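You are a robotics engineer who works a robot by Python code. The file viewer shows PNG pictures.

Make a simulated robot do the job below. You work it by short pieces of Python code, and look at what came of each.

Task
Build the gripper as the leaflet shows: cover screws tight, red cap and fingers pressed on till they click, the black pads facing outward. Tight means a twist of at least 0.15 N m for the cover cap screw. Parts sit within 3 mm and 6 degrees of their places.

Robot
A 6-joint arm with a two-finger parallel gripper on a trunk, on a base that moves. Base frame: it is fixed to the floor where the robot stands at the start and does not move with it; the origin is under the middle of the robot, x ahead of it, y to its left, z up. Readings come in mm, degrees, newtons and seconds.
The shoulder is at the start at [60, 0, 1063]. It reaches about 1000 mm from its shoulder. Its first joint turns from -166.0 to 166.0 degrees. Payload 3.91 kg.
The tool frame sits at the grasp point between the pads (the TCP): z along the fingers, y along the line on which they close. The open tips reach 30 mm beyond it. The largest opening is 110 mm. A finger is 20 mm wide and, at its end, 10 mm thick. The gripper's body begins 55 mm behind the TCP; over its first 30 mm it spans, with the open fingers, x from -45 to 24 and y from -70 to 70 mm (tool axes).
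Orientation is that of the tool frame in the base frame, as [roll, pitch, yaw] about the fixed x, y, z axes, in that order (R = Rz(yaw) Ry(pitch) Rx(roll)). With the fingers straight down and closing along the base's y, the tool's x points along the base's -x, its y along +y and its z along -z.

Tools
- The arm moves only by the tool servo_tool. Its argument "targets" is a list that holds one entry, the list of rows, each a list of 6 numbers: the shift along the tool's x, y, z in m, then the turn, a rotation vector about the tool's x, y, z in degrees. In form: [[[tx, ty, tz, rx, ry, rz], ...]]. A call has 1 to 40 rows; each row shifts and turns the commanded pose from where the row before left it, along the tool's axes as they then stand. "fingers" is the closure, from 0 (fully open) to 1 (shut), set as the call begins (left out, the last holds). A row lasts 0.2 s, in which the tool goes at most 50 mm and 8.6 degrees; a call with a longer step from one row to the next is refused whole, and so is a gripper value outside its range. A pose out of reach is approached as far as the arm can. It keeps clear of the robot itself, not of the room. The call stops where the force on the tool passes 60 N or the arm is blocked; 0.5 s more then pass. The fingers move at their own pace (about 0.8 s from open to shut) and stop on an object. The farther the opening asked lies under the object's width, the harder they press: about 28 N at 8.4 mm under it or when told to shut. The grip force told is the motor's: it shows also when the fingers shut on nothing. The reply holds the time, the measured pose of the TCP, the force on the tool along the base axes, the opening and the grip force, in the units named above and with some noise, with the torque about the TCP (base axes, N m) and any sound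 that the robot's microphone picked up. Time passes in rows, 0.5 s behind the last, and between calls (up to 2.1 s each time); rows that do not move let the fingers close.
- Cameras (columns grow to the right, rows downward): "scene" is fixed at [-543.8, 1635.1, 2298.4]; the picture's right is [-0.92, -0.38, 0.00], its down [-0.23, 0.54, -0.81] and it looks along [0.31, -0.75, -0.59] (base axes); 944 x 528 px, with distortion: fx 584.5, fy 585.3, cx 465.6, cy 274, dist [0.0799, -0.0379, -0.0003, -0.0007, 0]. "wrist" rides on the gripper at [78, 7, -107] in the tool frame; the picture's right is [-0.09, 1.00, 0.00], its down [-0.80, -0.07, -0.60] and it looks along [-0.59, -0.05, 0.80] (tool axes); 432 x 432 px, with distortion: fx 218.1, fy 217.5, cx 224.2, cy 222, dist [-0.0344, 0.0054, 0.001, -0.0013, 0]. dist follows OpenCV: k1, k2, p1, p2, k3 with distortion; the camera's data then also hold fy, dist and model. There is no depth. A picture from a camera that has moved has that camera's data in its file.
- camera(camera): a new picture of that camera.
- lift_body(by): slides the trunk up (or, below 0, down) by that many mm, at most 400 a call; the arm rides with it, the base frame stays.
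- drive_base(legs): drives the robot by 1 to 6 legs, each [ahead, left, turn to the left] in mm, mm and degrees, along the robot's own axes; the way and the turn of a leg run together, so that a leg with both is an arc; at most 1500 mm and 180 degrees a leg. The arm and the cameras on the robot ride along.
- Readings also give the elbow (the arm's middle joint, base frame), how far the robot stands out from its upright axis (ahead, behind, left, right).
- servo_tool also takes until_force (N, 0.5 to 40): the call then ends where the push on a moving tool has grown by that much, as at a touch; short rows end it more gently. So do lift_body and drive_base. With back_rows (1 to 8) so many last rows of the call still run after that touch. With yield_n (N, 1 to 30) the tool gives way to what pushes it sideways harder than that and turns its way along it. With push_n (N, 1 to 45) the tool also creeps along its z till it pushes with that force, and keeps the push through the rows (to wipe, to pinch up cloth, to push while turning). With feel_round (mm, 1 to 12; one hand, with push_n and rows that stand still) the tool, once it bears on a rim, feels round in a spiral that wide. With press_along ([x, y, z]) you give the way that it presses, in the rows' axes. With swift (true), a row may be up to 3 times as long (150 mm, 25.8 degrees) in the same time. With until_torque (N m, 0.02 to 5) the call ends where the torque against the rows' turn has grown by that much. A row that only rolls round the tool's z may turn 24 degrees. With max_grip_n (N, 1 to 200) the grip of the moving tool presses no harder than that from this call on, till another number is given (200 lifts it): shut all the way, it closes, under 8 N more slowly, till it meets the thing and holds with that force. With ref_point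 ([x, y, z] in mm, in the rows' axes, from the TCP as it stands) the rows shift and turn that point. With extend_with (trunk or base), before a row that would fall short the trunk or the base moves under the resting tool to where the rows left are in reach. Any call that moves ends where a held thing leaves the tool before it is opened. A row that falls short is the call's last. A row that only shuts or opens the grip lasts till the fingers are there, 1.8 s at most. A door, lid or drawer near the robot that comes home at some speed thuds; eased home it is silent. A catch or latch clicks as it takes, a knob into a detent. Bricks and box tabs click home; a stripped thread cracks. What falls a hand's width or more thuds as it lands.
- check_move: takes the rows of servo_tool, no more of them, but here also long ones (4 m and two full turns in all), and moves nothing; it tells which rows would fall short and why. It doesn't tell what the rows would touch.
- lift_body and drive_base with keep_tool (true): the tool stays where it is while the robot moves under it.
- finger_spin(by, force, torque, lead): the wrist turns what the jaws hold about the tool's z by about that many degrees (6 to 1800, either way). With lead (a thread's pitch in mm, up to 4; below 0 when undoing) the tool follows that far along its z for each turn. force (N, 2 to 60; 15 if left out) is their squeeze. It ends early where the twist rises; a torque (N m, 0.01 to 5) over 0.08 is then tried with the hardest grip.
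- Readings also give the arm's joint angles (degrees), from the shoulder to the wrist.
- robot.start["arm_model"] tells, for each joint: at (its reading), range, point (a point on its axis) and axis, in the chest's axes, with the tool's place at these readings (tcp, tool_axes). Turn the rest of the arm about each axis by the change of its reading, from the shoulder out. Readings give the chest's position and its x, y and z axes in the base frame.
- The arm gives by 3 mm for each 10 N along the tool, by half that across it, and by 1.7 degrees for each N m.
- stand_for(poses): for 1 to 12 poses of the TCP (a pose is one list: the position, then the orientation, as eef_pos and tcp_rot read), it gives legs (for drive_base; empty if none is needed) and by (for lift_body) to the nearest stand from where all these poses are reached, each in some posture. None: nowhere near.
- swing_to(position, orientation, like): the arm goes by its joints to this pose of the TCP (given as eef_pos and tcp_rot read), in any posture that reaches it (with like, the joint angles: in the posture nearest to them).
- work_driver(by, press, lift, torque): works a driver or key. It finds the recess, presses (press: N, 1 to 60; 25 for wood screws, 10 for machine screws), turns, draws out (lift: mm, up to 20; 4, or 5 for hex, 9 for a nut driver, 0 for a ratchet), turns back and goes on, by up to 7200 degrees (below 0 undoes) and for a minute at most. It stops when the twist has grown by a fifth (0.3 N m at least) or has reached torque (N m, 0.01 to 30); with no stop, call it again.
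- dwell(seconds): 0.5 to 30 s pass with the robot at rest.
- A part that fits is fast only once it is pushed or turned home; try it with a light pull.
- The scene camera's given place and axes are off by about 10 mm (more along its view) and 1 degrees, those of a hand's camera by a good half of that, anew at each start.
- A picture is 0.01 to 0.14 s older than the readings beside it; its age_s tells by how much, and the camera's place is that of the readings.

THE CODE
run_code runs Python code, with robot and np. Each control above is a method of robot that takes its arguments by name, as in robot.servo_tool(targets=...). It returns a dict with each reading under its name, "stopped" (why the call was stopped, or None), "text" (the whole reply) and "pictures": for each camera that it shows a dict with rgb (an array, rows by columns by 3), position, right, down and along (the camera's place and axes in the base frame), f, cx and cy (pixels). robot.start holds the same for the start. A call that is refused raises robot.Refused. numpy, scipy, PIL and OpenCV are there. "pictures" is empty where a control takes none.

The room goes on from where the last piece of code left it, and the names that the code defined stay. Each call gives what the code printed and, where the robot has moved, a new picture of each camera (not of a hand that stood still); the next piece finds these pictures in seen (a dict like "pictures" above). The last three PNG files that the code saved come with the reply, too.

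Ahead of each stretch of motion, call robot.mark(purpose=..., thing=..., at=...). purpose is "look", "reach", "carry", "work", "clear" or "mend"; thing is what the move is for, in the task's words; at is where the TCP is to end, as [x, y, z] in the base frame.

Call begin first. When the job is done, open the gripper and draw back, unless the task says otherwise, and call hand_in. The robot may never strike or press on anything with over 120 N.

Request:
begin()

```text
The code runs in /workdir/runs/start0.
t: 0.0
eef_pos: [529.5, 341.4, 1181.9]
tcp_rot: [-180.0, -0.1, -171.7]
ft_force: [0.2, -0.6, 0.8]
wrist_torque: [-0.02, 0.0, 0.02]
width: 110.1
finger_force: 0.1
joint angles: [-42.4, 36.3, 0.0, 53.8, 0.0, 89.8, 34.1]
elbow: [216.6, 143.5, 1438.4]
trunk travel left (down, up): [-478.0, 62.0]
robot x, y, heading: [0.1, -2.3, 0.1]
stands out: [580.0, 280.0, 436.0, 280.0]
chest position: [1.0, 1.6, 1063.3]
chest axes: [[1.0, 0.0, -0.001], [0.0, 1.0, -0.0012], [0.001, 0.0012, 1.0]]
at 0 s; pictures: scene, wrist
```

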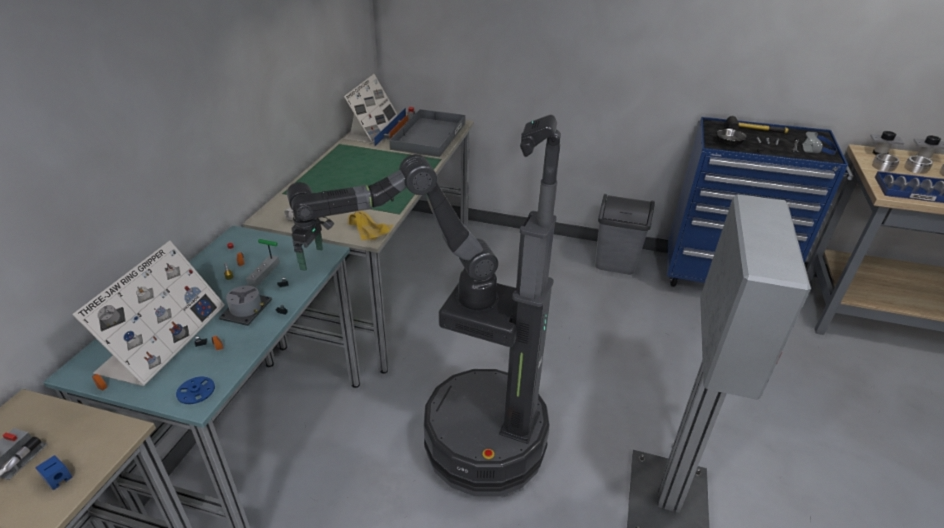

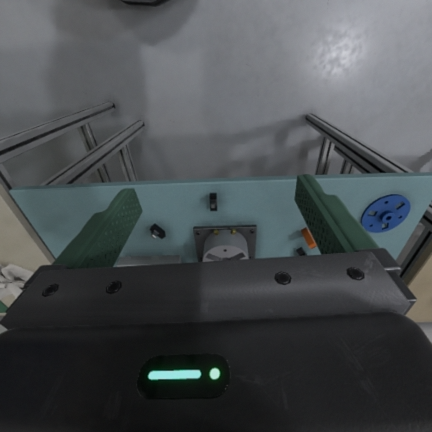

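```python
import cv2, os
from PIL import Image
S=robot.start
print({k:v for k,v in S.items() if k not in('pictures',)})
for k,p in S['pictures'].items():
    print(k,{a:b for a,b in p.items() if a!='rgb'})
im=S['pictures']['scene']['rgb']
Image.fromarray(im[210:440,30:370]).resize((1360,920),Image.LANCZOS).save('a.png')
Image.fromarray(im[230:395,60:235]).resize((1225,1155),Image.BICUBIC).save('b.png')
Image.fromarray(S['pictures']['wrist']['rgb']).resize((1296,1296),Image.BICUBIC).save('c.png')
```

```text
{'stopped': None, 'text': 't: 0.0\neef_pos: [529.5, 341.4, 1181.9]\ntcp_rot: [-180.0, -0.1, -171.7]\nft_force: [0.2, -0.6, 0.8]\nwrist_torque: [-0.02, 0.0, 0.02]\nwidth: 110.1\nfinger_force: 0.1\njoint angles: [-42.4, 36.3, 0.0, 53.8, 0.0, 89.8, 34.1]\nelbow: [216.6, 143.5, 1438.4]\ntrunk travel left (down, up): [-478.0, 62.0]\nrobot x, y, heading: [0.1, -2.3, 0.1]\nstands out: [580.0, 280.0, 436.0, 280.0]\nchest position: [1.0, 1.6, 1063.3]\nchest axes: [[1.0, 0.0, -0.001], [0.0, 1.0, -0.0012], [0.001, 0.0012, 1.0]]', 't': 0.0, 'eef_pos': [529.5, 341.4, 1181.9], 'tcp_rot': [-180.0, -0.1, -171.7], 'ft_force': [0.2, -0.6, 0.8], 'wrist_torque': [-0.02, 0.0, 0.02], 'width': 110.1, 'finger_force': 0.1, 'joint angles': [-42.4, 36.3, 0.0, 53.8, 0.0, 89.8, 34.1], 'elbow': [216.6, 143.5, 1438.4], 'trunk travel left (down, up)': [-478.0, 62.0], 'robot x, y, heading': [0.1, -2.3, 0.1], 'stands out': [580.0, 280.0, 436.0, 280.0], 'chest position': [1.0, 1.6, 1063.3], 'chest axes': [[1.0, 0.0, -0.001], [0.0, 1.0, -0.0012], [0.001, 0.0012, 1.0]], 'arm_model': {'at': [-42.37, 36.33, 0.0, 53.83, 0.01, 89.82, 34.14], 'range': [[-164.0, 164.0], [-84.0, 118.0], [0.0, 0.0], [2.0, 152.0], [-164.0, 164.0], [-115.0, 115.0], [-172.0, 172.0]], 'point': [[59.1, -1.1, -179.8], [59.0, -1.3, 0.2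], [115.3, 50.1, 104.2], [217.1, 142.8, 376.5], [302.1, 220.4, 326.4], [526.8, 337.3, 326.0], [526.9, 337.4, 256.0]], 'axis': [[0.001, 0.0012, -1.0], [-0.674, 0.7388, 0.0003], [0.0, 0.0, 0.0], [-0.674, 0.7388, 0.0003], [0.7388, 0.674, -0.0013], [-0.674, 0.7388, 0.0004], [0.0011, 0.0015, -1.0]], 'slides': [False, False, False, False, False, False, False], 'tcp': [527.1, 337.6, 121.0], 'tool_axes': [[-0.9897, -0.1432, -0.0013], [-0.1432, 0.9897, 0.0013], [0.0011, 0.0015, -1.0]]}}
scene {'position': array([-543.8, 1635.1, 2298.4]), 'right': array([-0.9236, -0.3835,  0.    ]), 'down': array([-0.2259,  0.544 , -0.8081]), 'along': array([ 0.3099, -0.7464, -0.589 ]), 'f': 584.5, 'cx': 465.6, 'cy': 274.0, 'fy': 585.3, 'dist': array([ 0.0799, -0.0379, -0.0003, -0.0007,  0.    ]), 'model': 'radial', 'age_s': 0.022}
wrist {'position': array([ 453.1,  335.8, 1288.9]), 'right': array([-0.0552,  0.9985, -0.0018]), 'down': array([0.8036, 0.0455, 0.5935]), 'along': array([ 0.5927,  0.0312, -0.8048]), 'f': 218.1, 'cx': 224.2, 'cy': 222.0, 'fy': 217.5, 'dist': array([-0.0344,  0.0054,  0.001 , -0.0013,  0.    ]), 'model': 'radial', 'age_s': 0.014}
at 0 s; pictures: a.png, b.png, c.png
```

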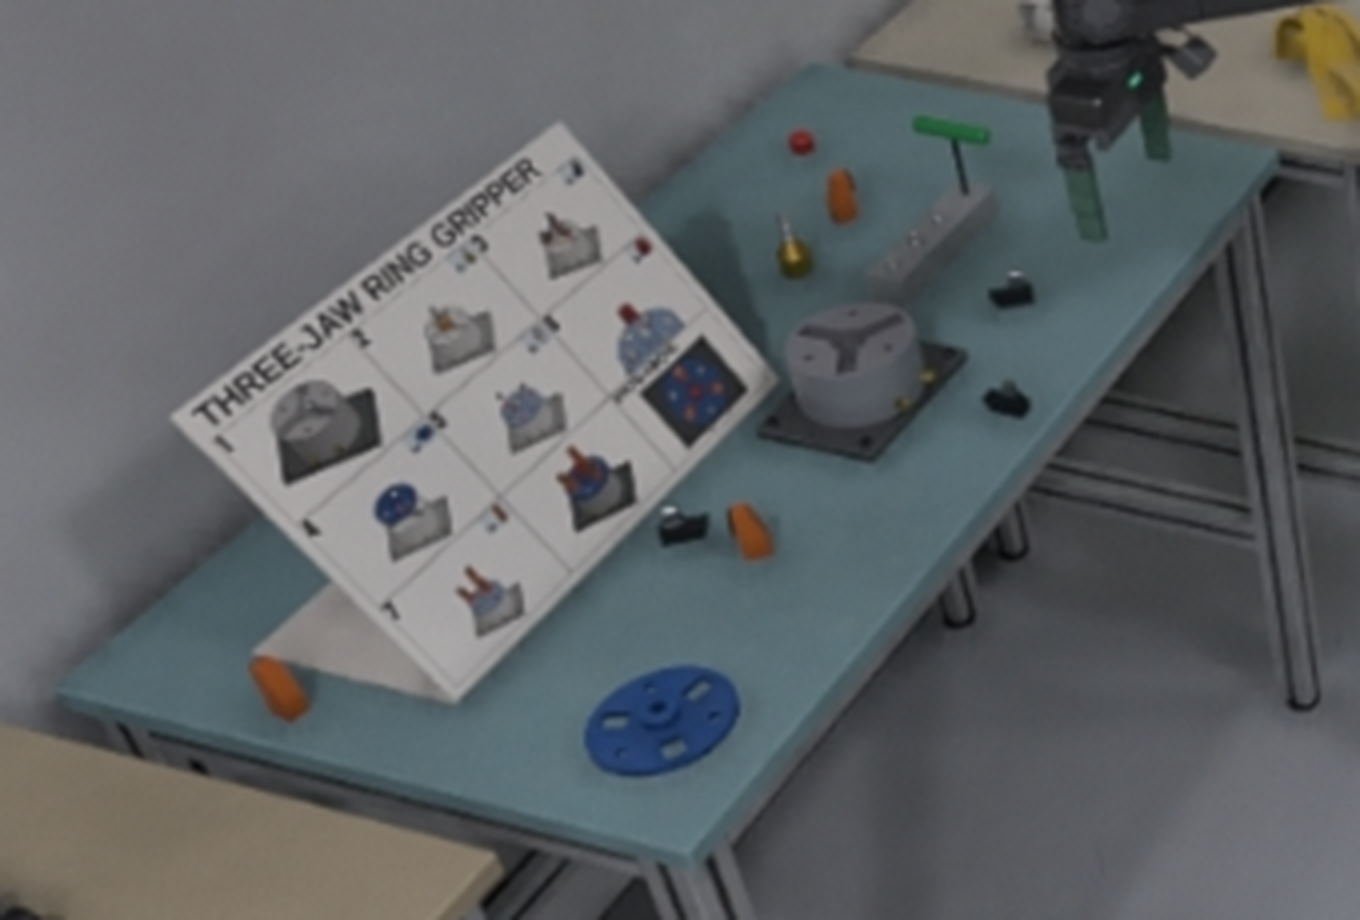

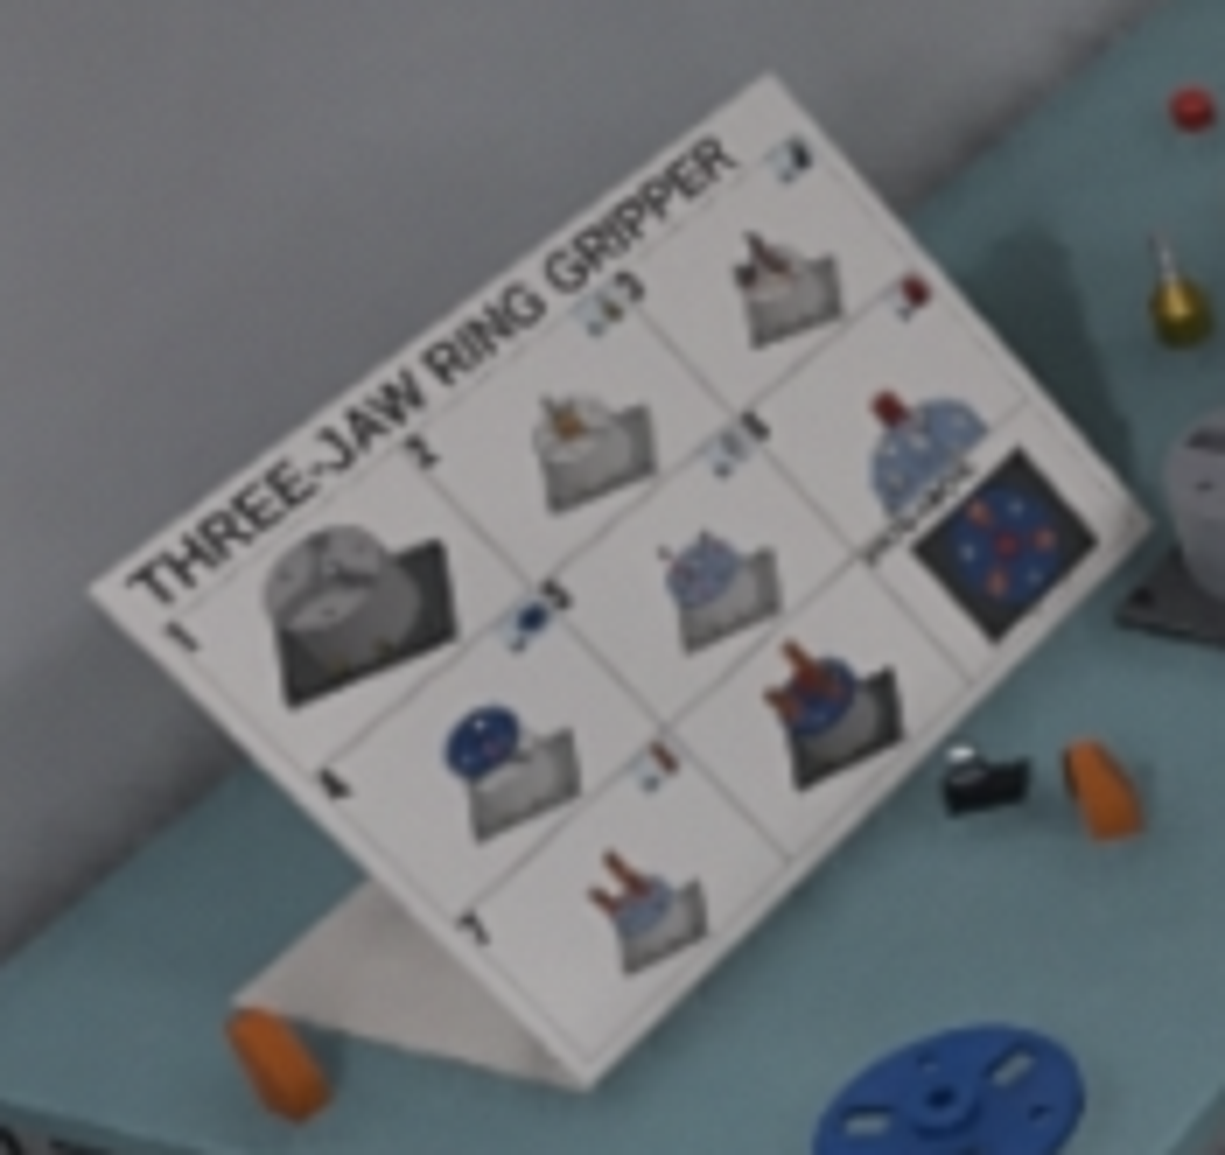

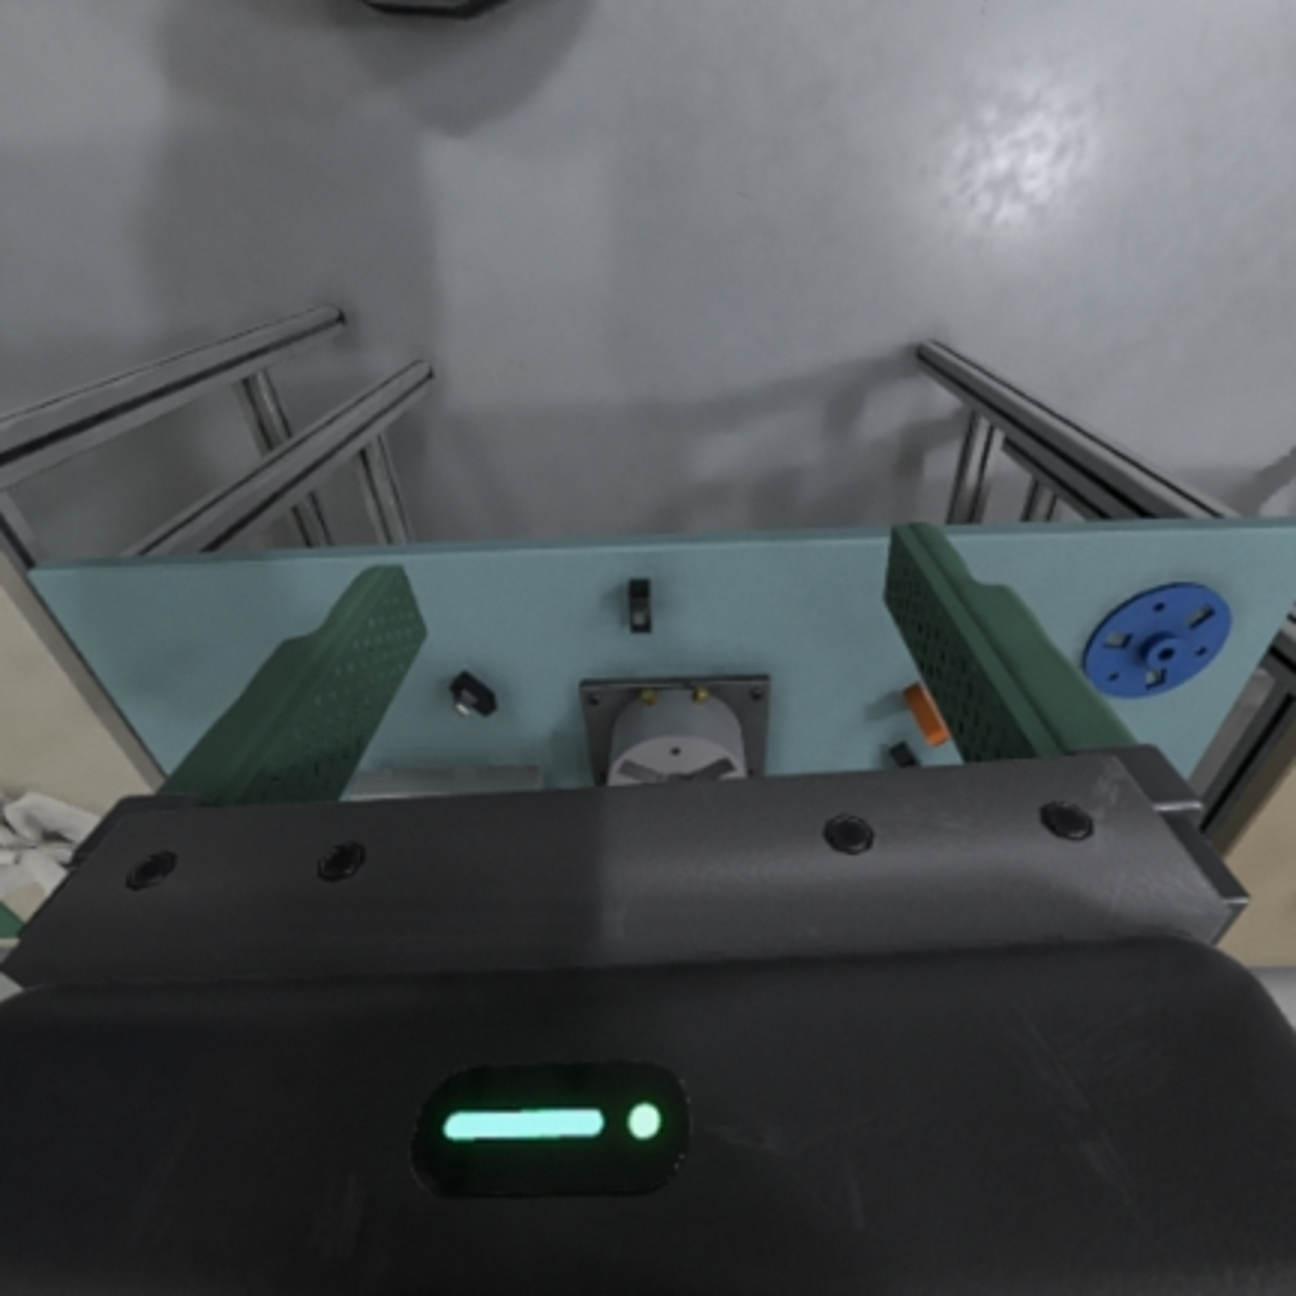

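```python
from scipy.spatial.transform import Rotation as Rot, Slerp
np.set_printoptions(precision=2,suppress=True,linewidth=160)
def Kof(p): return np.array([[p['f'],0,p['cx']],[0,p['fy'],p['cy']],[0,0,1.]])
def Rc(p): return np.array([p['right'],p['down'],p['along']],float).T
def ray(p,uv):
    n=cv2.undistortPointsIter(np.array([[uv]],float),Kof(p),np.array(p['dist'],float),None,None,(3,100,1e-10))[0,0]
    d=Rc(p)@np.array([n[0],n[1],1.]); return np.array(p['position'],float),d/np.linalg.norm(d)
def onz(p,uv,z):
    o,d=ray(p,uv); return o+d*(z-o[2])/d[2]
def proj(p,P):
    P=np.atleast_2d(np.array(P,float)); c=(P-p['position'])@Rc(p)
    uv,_=cv2.projectPoints(c,np.zeros(3),np.zeros(3),Kof(p),np.array(p['dist'],float)); return uv[:,0]
def tri(obs):
    A=np.zeros((3,3));b=np.zeros(3);rs=[]
    for p,uv in obs:
        o,d=ray(p,uv);M=np.eye(3)-np.outer(d,d);A+=M;b+=M@o;rs.append((o,M))
    X=np.linalg.solve(A,b); return X,[round(float(np.linalg.norm(M@(X-o))),2) for o,M in rs]
def snap(cam,n=6):
    ps=[robot.camera(camera=cam)['pictures'][cam] for i in range(n)]
    p=dict(ps[-1]); p['rgb']=np.mean([q['rgb'].astype(np.float32) for q in ps],0)
    for k in('position','right','down','along'): p[k]=np.mean([q[k] for q in ps],0)
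    return p
def crop(p,x0,y0,x1,y1,s,name,gam=1.0,grid=True,pts=None,step=10):
    im=np.clip(p['rgb'].astype(np.float32),0,255)
    M=np.array([[1/s,0,x0],[0,1/s,y0]],float)
    o=cv2.warpAffine(im,M,(int((x1-x0)*s),int((y1-y0)*s)),flags=cv2.INTER_CUBIC|cv2.WARP_INVERSE_MAP)
    o=(255*(np.clip(o,0,255)/255)**gam).astype(np.uint8).copy()
    if grid:
        for x in range(int(np.ceil(x0/step)*step),int(x1),step):
            X=int((x-x0)*s);cv2.line(o,(X,0),(X,8),(255,255,0),1);cv2.putText(o,str(x),(X+2,20),0,0.4,(255,255,0),1)
        for y in range(int(np.ceil(y0/step)*step),int(y1),step):
            Y=int((y-y0)*s);cv2.line(o,(0,Y),(8,Y),(255,255,0),1);cv2.putText(o,str(y),(10,Y+4),0,0.4,(255,255,0),1)
    if pts is not None:
        for u,v in pts: cv2.circle(o,(int(round((u-x0)*s)),int(round((v-y0)*s))),2,(255,0,255),-1)
    if name: Image.fromarray(o).save(name)
    return o
r=robot.camera(camera='scene'); print(r['text'])
s0=snap('scene',10); w0=snap('wrist',6)
print(robot.camera(camera='scene')['text'])
sa=lambda x,y:(30+x/4-.375,210+y/4-.375)
wa=lambda x,y:(x/3-.33,y/3-.33)
for n,a,b in[('corner',(1278,152),(30,572)),('cover',(658,707),(1164,654)),('plateL',(873,455),(769,681)),('plateR',(966,352),(581,686)),('jaw',(1007,400),(640,605)),('jaw2',(1012,293),(472,695))]:
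    print(n,tri([(s0,sa(*a)),(w0,wa(*b))]))
crop(s0,190,225,310,335,10,'a.png',0.8)
```

```text
taken
taken
corner (array([ 597.01,   63.78, 1045.32]), [2.44, 2.44])
cover (array([742.46, 745.72, 882.84]), [20.97, 20.97])
plateL (array([790.69, 433.81, 879.84]), [21.6, 21.6])
plateR (array([803.8 , 281.79, 882.96]), [23.07, 23.07])
jaw (array([716.77, 330.68, 892.95]), [22.32, 22.32])
jaw2 (array([813.97, 194.21, 889.5 ]), [23.93, 23.93])
at 0 s; pictures: a.png
```

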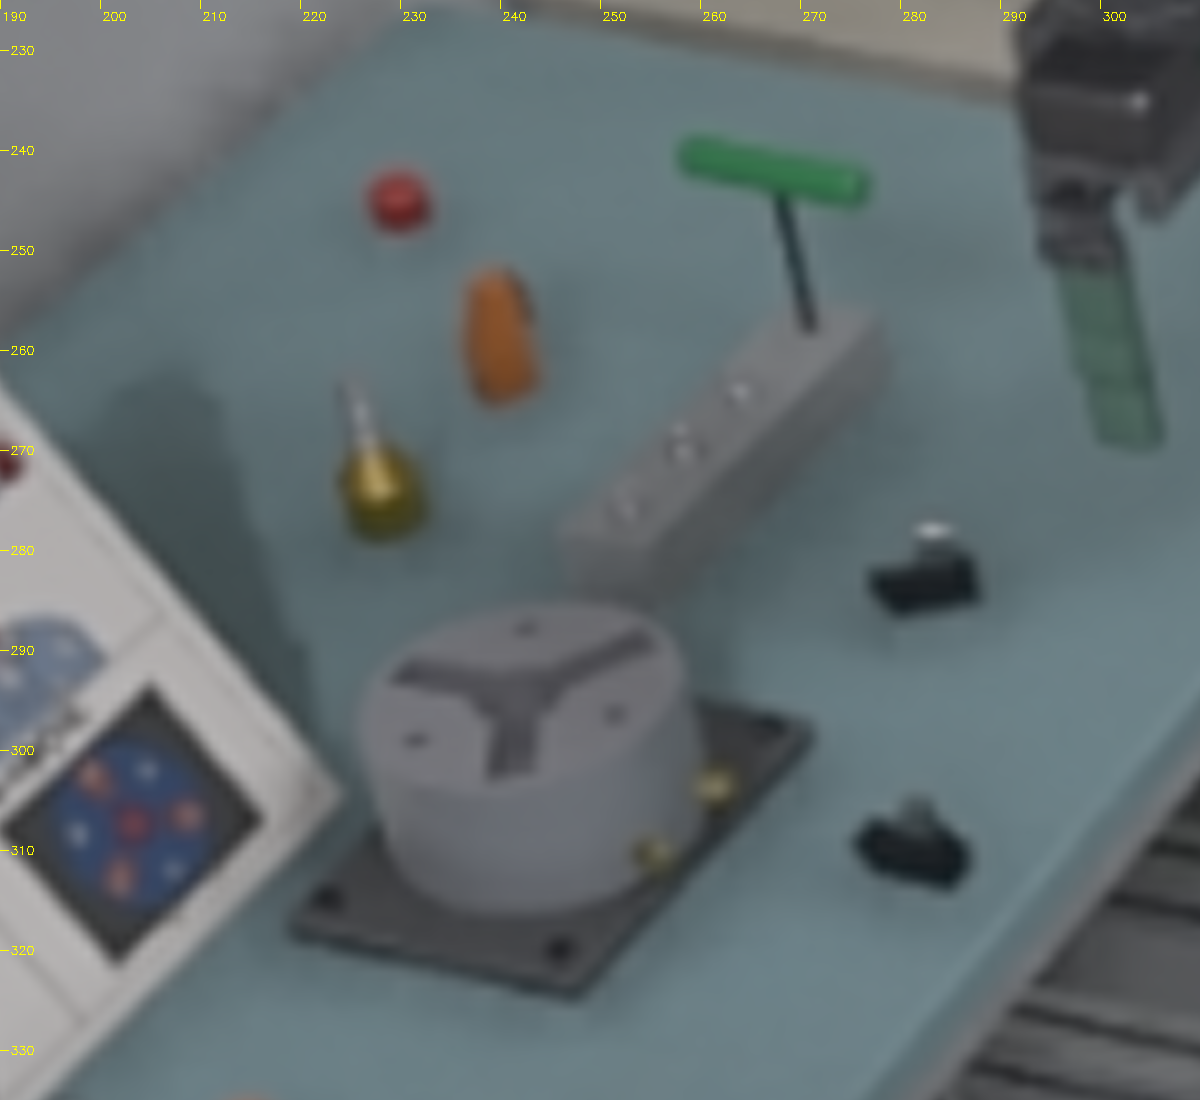

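```python
from scipy.optimize import least_squares
def Rof(r): return Rot.from_euler('xyz',r['tcp_rot'],degrees=True).as_matrix()
R0=Rof(S);P0=np.array(S['eef_pos'])
tips=[P0+R0@np.array([0,y,30]) for y in(60,-60)]
print(tips,proj(s0,tips))
def adj(p,x):
    q=dict(p);R=Rot.from_rotvec(np.radians(x[:3])).as_matrix()@Rc(p)
    q['right'],q['down'],q['along']=R.T;q['position']=p['position']+x[3:6];return q
crop(s0,280,205,340,280,14,'a.png',0.8)
pairs=[((658,707),(1164,654)),((873,455),(769,681)),((966,352),(581,686)),((1007,400),(640,605)),((1012,293),(472,695)),((886,346),(675,750))]
def res(x):
    s=adj(s0,x);w=adj(w0,x[6:])
    o=list((proj(s,tips)-np.array([[303,269],[319.3,249]])).ravel()/0.7)
    for a,b in pairs:
        X,_=tri([(s,sa(*a)),(w,wa(*b))]);o+=list((proj(s,X)[0]-sa(*a))/0.5)
    return np.r_[o,x[:3]/0.7,x[3:6]/10,x[6:9]/.4,x[9:]/4]
f=least_squares(res,np.zeros(12));print(f.x,f.cost)
s1=adj(s0,f.x);w1=adj(w0,f.x[6:])
for a,b in pairs: print(tri([(s1,sa(*a)),(w1,wa(*b))]))
```

```text
[array([ 520.79,  400.76, 1151.9 ]), array([ 538.11,  282.02, 1151.9 ])] [[309.98 278.42]
 [325.95 258.27]]
[ 0.43  0.85 -0.27 -1.99  0.94 -3.1   0.01 -0.18  0.06  1.8   0.52  1.11] 1.8986344904769314
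(array([734.45, 751.76, 863.65]), [0.12, 0.12])
(array([787.68, 434.89, 853.09]), [0.96, 0.96])
(array([808.09, 275.43, 847.12]), [0.1, 0.1])
(array([722.2 , 324.59, 852.27]), [1.34, 1.34])
(array([826.03, 179.16, 844.95]), [0.35, 0.35])
(array([819.06, 357.23, 911.3 ]), [0.79, 0.79])
at 0 s; pictures: a.png
```

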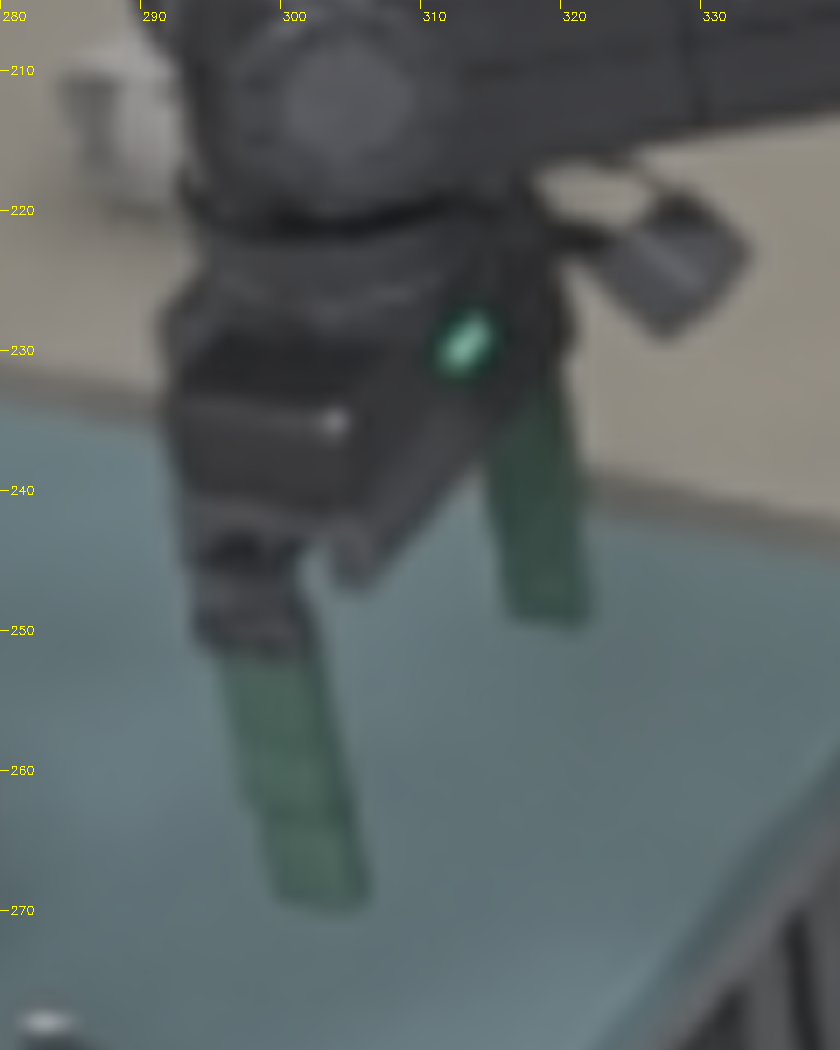

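```python
ZT=843
items={'cone':((795,260),8),'cap':((802,143),8),'fingerA':((843,215),0),'fingerB':((756,550),0),'fingerC':((290,708),0),'jaw1':((1007,402),8),'jaw2':((1012,295),8),'jaw3':((683,528),8),'cover':((662,720),5),'body':((855,338),68),
'keyfoot':((965,193),30),'scr1':((938,218),30),'scr3':((892,266),30),'leafBL':((455,700),0),'leafBR':((778,378),0),'leafback':((255,650),0),'tabFL':((692,855),0),'tabFR':((1278,152),0),'tabBR':((810,65),0),'tabBL':((60,688),0)}
for k,(a,h) in items.items(): print(k,onz(s1,sa(*a),ZT+h))
for h in (150,200,250,300): print(h,onz(s1,sa(172,415),ZT+h),onz(s1,sa(560,122),ZT+h))
src=np.float32([sa(172,415),sa(560,122),sa(778,378),sa(455,700)])
H=cv2.getPerspectiveTransform(src,np.float32([[0,0],[1260,0],[1260,900],[0,900]]))
o=cv2.warpPerspective(s0['rgb'],H,(1260,900),flags=cv2.INTER_LANCZOS4)
Image.fromarray(np.clip(o*1.4,0,255).astype(np.uint8)).save('a.png')
print(robot.servo_tool.__doc__, [m for m in dir(robot) if not m.startswith('_')])
```

```text
cone [1051.23  223.93  851.  ]
cap [1185.75   52.59  851.  ]
fingerA [1067.85  134.47  843.  ]
fingerB [806.71 565.68 843.  ]
fingerC [1017.77  847.25  843.  ]
jaw1 [723.24 325.57 851.  ]
jaw2 [818.8  187.77 851.  ]
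jaw3 [875.69 573.4  851.  ]
cover [735.77 751.68 848.  ]
body [853.97 357.81 911.  ]
keyfoot [946.87  85.34 873.  ]
scr1 [944.22 132.38 873.  ]
scr3 [934.09 216.58 873.  ]
leafBL [906.08 792.88 843.  ]
leafBR [948.71 371.85 843.  ]
leafback [1095.87  811.05  843.  ]
tabFL [622.54 845.64 843.  ]
tabFR [ 717.96 -144.06  843.  ]
tabBR [1292.97  -86.59  843.  ]
tabBL [1200.41  898.35  843.  ]
150 [1207.88  727.57  993.  ] [1250.16  270.43  993.  ]
200 [1140.55  762.45 1043.  ] [1181.2   322.86 1043.  ]
250 [1073.22  797.33 1093.  ] [1112.25  375.29 1093.  ]
300 [1005.89  832.21 1143.  ] [1043.3   427.72 1143.  ]
None ['Refused', 'start']
at 0 s; pictures: a.png
```

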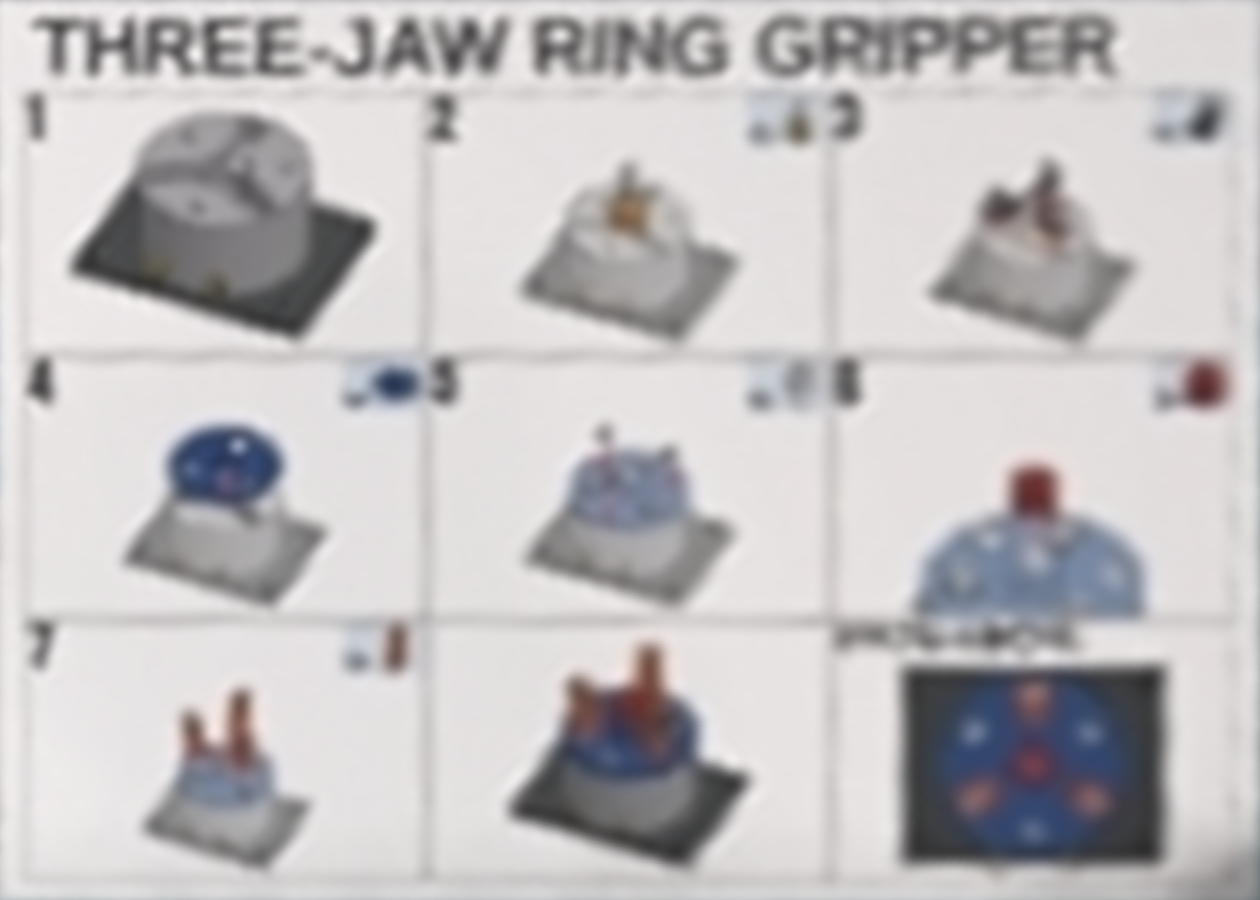

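```python
AM=S['arm_model']
def fk(q):
    R=np.eye(3);t=np.zeros(3);pts=[]
    for i in range(7):
        a=np.array(AM['axis'][i]);p=np.array(AM['point'][i]);pts.append(R@p+t)
        if np.linalg.norm(a)<.5: continue
        Ri=Rot.from_rotvec(a/np.linalg.norm(a)*np.radians(q[i]-AM['at'][i])).as_matrix()
        t=R@(p-Ri@p)+t;R=R@Ri
    return R@np.array(AM['tcp'])+t,R@np.array(AM['tool_axes']).T,np.array(pts)
def Rdown(psi,tilt=0,side=0):
    # psi: heading in which the camera looks; tilt>0 swings the fingers toward that heading
    return Rot.from_euler('z',psi,degrees=True).as_matrix()@Rot.from_euler('y',-tilt,degrees=True).as_matrix()@Rot.from_euler('x',side,degrees=True).as_matrix()@np.diag([-1.,1,-1])
def ik(P,R,chest,head,q0=None):
    Rb=Rot.from_euler('z',head,degrees=True).as_matrix();Pl=Rb.T@(np.array(P)-chest);Rl=Rb.T@R
    idx=[0,1,3,4,5,6]
    az=np.degrees(np.arctan2(Pl[1],Pl[0]-59));ps=np.degrees(np.arctan2(-Rl[1,0],-Rl[0,0]))
    q0=np.array([-az,36,54,0,90,(az-ps+180)%360-180.])
    def rs(x):
        q=np.zeros(7);q[idx]=x;p,r,_=fk(q);return np.r_[p-Pl,200*Rot.from_matrix(r@Rl.T).as_rotvec()]
    f=least_squares(rs,q0);return f.x,round(np.sqrt(2*f.cost),1)
for d in(200,250,280,320,400,600,700,760,780,800):
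    print(d,ik([59+d,0,880],Rdown(0),np.array([0,0,1063]),0))
poses=[[1051,224,900,180,0,180],[1186,53,878,180,0,180],[1018,847,900,180,0,180],[723,326,880,180,0,180],[736,752,885,180,0,180],[854,358,940,180,0,180],[854,358,1060,180,0,180],[947,85,1050,180,0,180]]
print(robot.stand_for(poses=poses))
```

```text
200 (array([-19.37,  33.87, 139.73,  -0.42,   6.48,  19.8 ]), np.float64(0.0))
250 (array([-15.4 ,  34.45, 131.47,  -0.21,  14.15,  15.61]), np.float64(0.0))
280 (array([-13.71,  35.43, 126.59,  -0.18,  18.04,  13.89]), np.float64(0.0))
320 (array([-11.97,  37.19, 120.07,  -0.14,  22.81,  12.11]), np.float64(0.0))
400 (array([ -9.55,  41.7 , 106.74,  -0.11,  31.62,   9.66]), np.float64(0.0))
600 (array([-6.35, 57.38, 68.77, -0.08, 53.91,  6.4 ]), np.float64(0.0))
700 (array([-5.44, 68.66, 43.47, -0.07, 67.93,  5.47]), np.float64(0.0))
760 (array([-5.01, 78.63, 21.53, -0.06, 79.9 ,  5.03]), np.float64(0.0))
780 (array([-4.88, 83.69, 10.47, -0.06, 85.91,  4.89]), np.float64(0.0))
800 (array([ -4.77,  95.11, -14.52,  -0.07,  99.28,   4.76]), np.float64(0.9))
{'stopped': None, 'text': 'legs: [[525.0, 300.0, 0.0]]\nby: -200.0', 'legs': [[525.0, 300.0, 0.0]], 'by': -200.0, 'pictures': {}}
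at 0 s; pictures: scene, wrist
```

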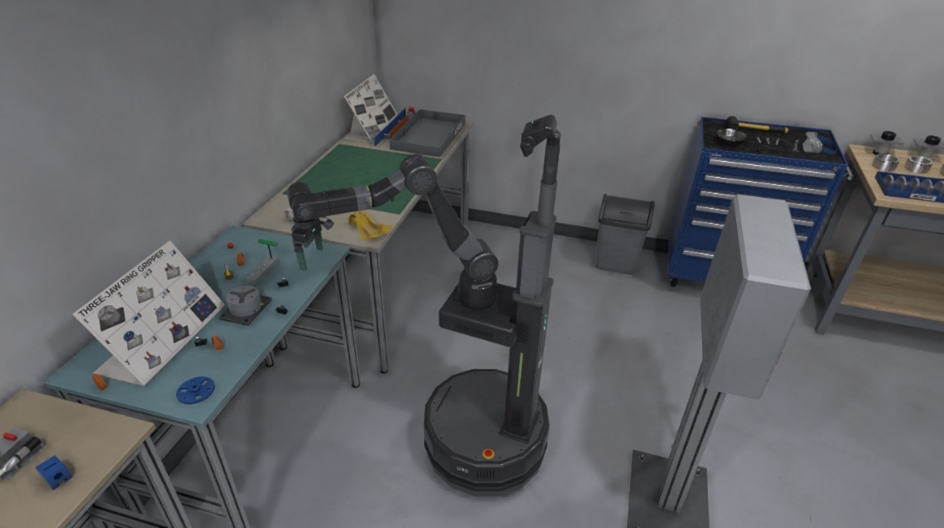

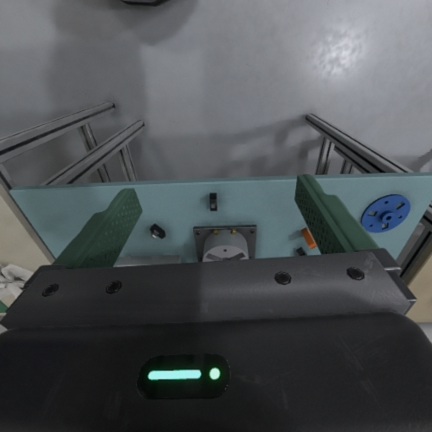

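```python
for uv in[(440,309),(461,278),(500,326),(480,303)]: print(onz(s1,uv,883))
def rel(Pa,Ra,Pb,Rb):
    return list(Ra.T@(np.array(Pb)-Pa)/1000)+list(Rot.from_matrix(Ra.T@Rb).as_rotvec(degrees=True))
for d,z in[(200,880),(230,880),(260,880),(300,880),(700,880),(730,880),(750,880),(770,880),(730,1000),(750,1000),(700,1150)]:
    P=[60+d,0,z]
    print(d,z,robot.check_move(targets=[[rel(P0,R0,P,Rdown(0))]])['text'])
crop(s0,400,230,600,500,5,'a.png',0.6,step=20)
```

```text
[161.14 122.32 883.  ]
[162.65 -84.72 883.  ]
[-76.85 123.96 883.  ]
[ 36.34  31.27 883.  ]
200 880 every row is in reach
230 880 every row is in reach
260 880 every row is in reach
300 880 every row is in reach
700 880 every row is in reach
730 880 every row is in reach
750 880 every row is in reach
770 880 every row is in reach
730 1000 every row is in reach
750 1000 every row is in reach
700 1150 every row is in reach
at 0 s; pictures: scene, wrist, a.png
```

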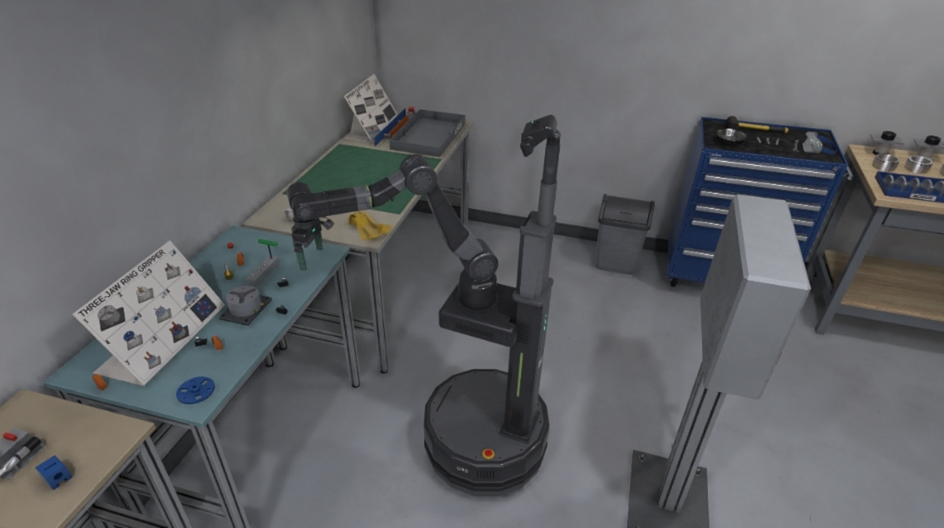

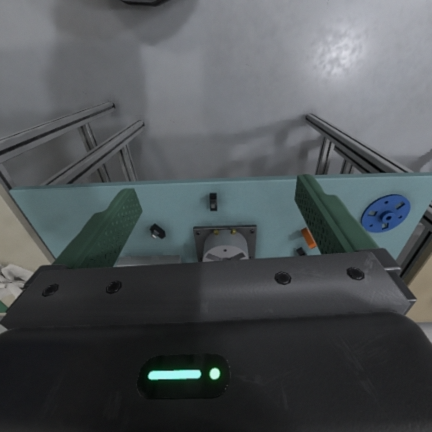

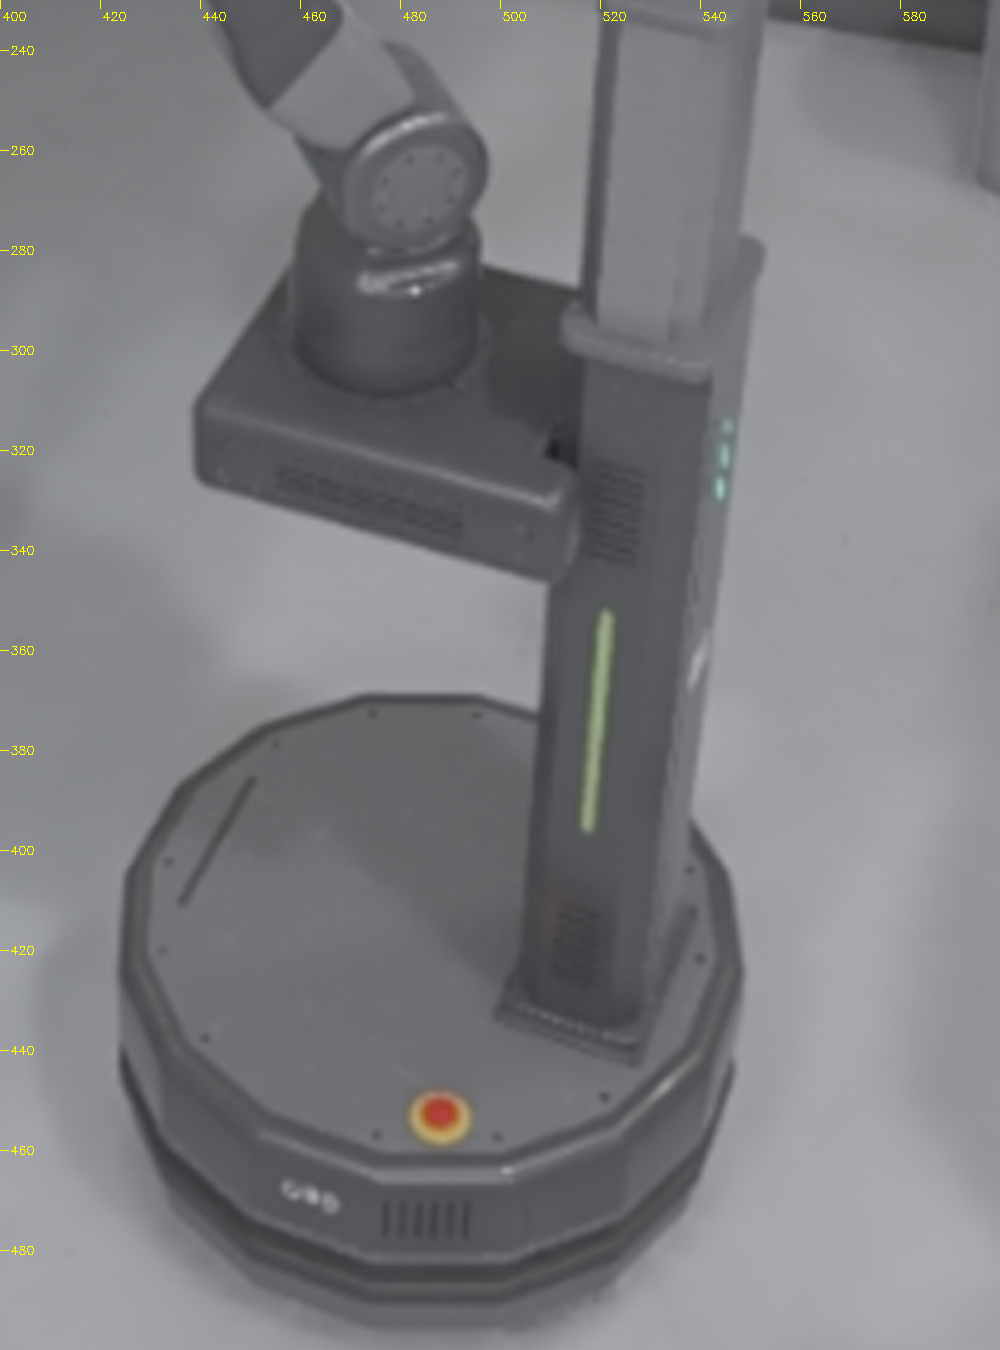

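```python
robot.mark(purpose='reach',thing='cone piston',at=[960,653,1182])
r=robot.drive_base(legs=[[430,312,0]]);print(r['text'])
last=r
W=[]
def wsnap(n=8):
    p=snap('wrist',n);p['i']=len(W);W.append(p);return p
w=wsnap();print({a:b for a,b in w.items() if a!='rgb'})
o=crop(w,0,0,432,300,3.4,None,0.8,grid=False);Image.fromarray(o[::-1,::-1]).save('a.png')
```

```text
t: 3.2
eef_pos: [975.6, 664.1, 1183.1]
tcp_rot: [-179.8, -0.1, -171.4]
ft_force: [0.0, 0.2, -0.5]
wrist_torque: [0.04, 0.01, 0.02]
width: 110.1
finger_force: 0.1
joint angles: [-42.4, 36.2, 0.0, 53.9, 0.0, 89.9, 34.2]
elbow: [665.8, 465.4, 1437.1]
trunk travel left (down, up): [-478.0, 62.0]
robot x, y, heading: [449.3, 319.1, 0.4]
stands out: [579.0, 280.0, 435.0, 280.0]
chest position: [448.2, 321.3, 1061.2]
chest axes: [[1.0, 0.0074, -0.0007], [-0.0074, 1.0, -0.0011], [0.0006, 0.0011, 1.0]]
{'position': array([ 896.5,  658.4, 1289.7]), 'right': array([-0.06,  1.  , -0.  ]), 'down': array([0.8 , 0.05, 0.59]), 'along': array([ 0.59,  0.04, -0.8 ]), 'f': 218.1, 'cx': 224.2, 'cy': 222.0, 'fy': 217.5, 'dist': array([-0.03,  0.01,  0.  , -0.  ,  0.  ]), 'model': 'radial', 'age_s': 0.022, 'i': 0}
at 3 s; pictures: scene, wrist, a.png
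```

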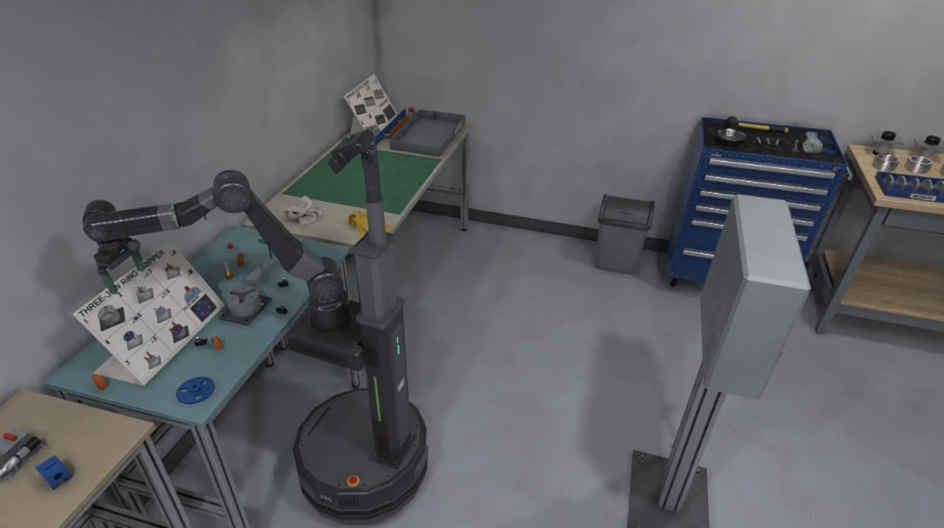

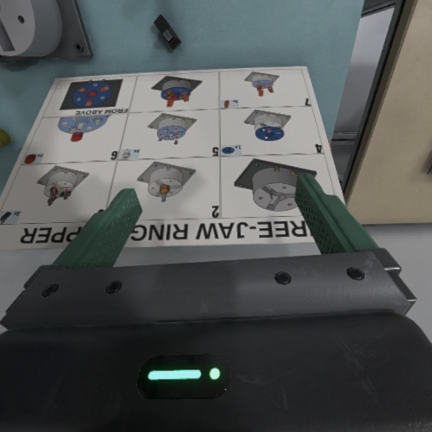

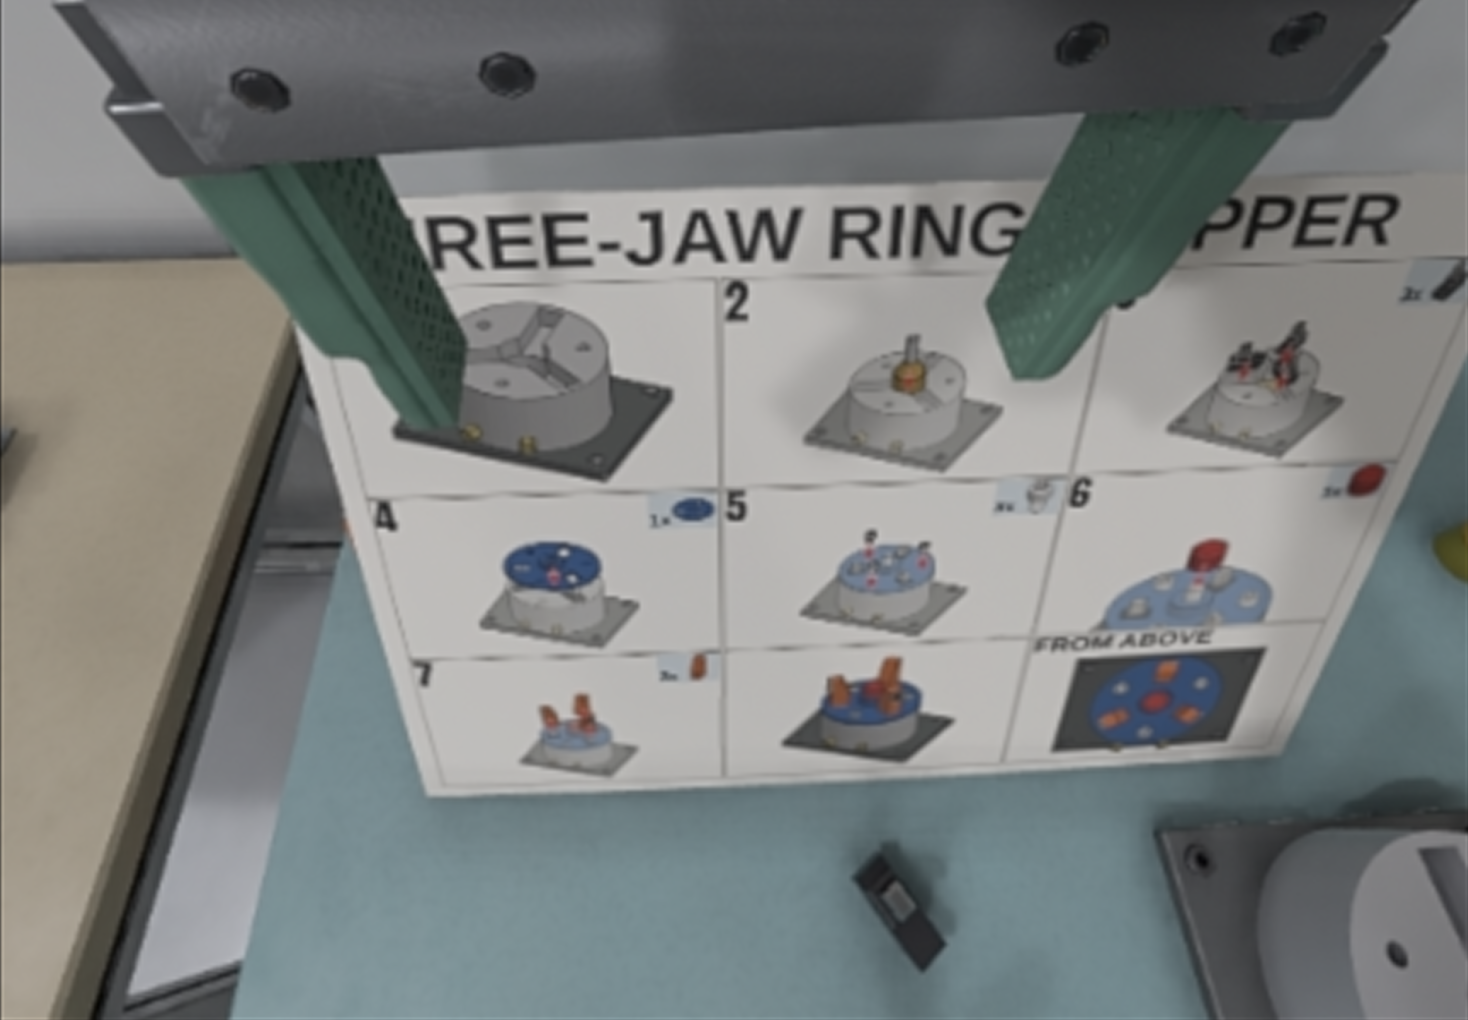

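```python
for i in range(5):
    q=robot.camera(camera='wrist');p=q['pictures']['wrist'];print(list(q.keys()),p['position'],list(p['along']),p['age_s'])
w=snap('wrist',20)
def fl(o): return np.ascontiguousarray(o[::-1,::-1])
a=fl(crop(w,0,160,100,230,12,None,0.7,grid=False));Image.fromarray(a).save('a.png')
a=fl(crop(w,50,65,300,170,6,None,0.8,grid=False));Image.fromarray(a).save('b.png')
crop(w,140,5,200,60,16,'c.png',0.5)
```

```text
['stopped', 'text', 'taken', 'pictures'] [ 896.5  658.4 1289.7] [np.float64(0.5923), np.float64(0.035), np.float64(-0.8049)] 0.022
['stopped', 'text', 'taken', 'pictures'] [ 896.5  658.4 1289.7] [np.float64(0.5923), np.float64(0.035), np.float64(-0.8049)] 0.022
['stopped', 'text', 'taken', 'pictures'] [ 896.5  658.4 1289.7] [np.float64(0.5923), np.float64(0.035), np.float64(-0.8049)] 0.022
['stopped', 'text', 'taken', 'pictures'] [ 896.5  658.4 1289.7] [np.float64(0.5923), np.float64(0.035), np.float64(-0.8049)] 0.022
['stopped', 'text', 'taken', 'pictures'] [ 896.5  658.4 1289.7] [np.float64(0.5923), np.float64(0.035), np.float64(-0.8049)] 0.022
at 3 s; pictures: a.png, b.png, c.png
```

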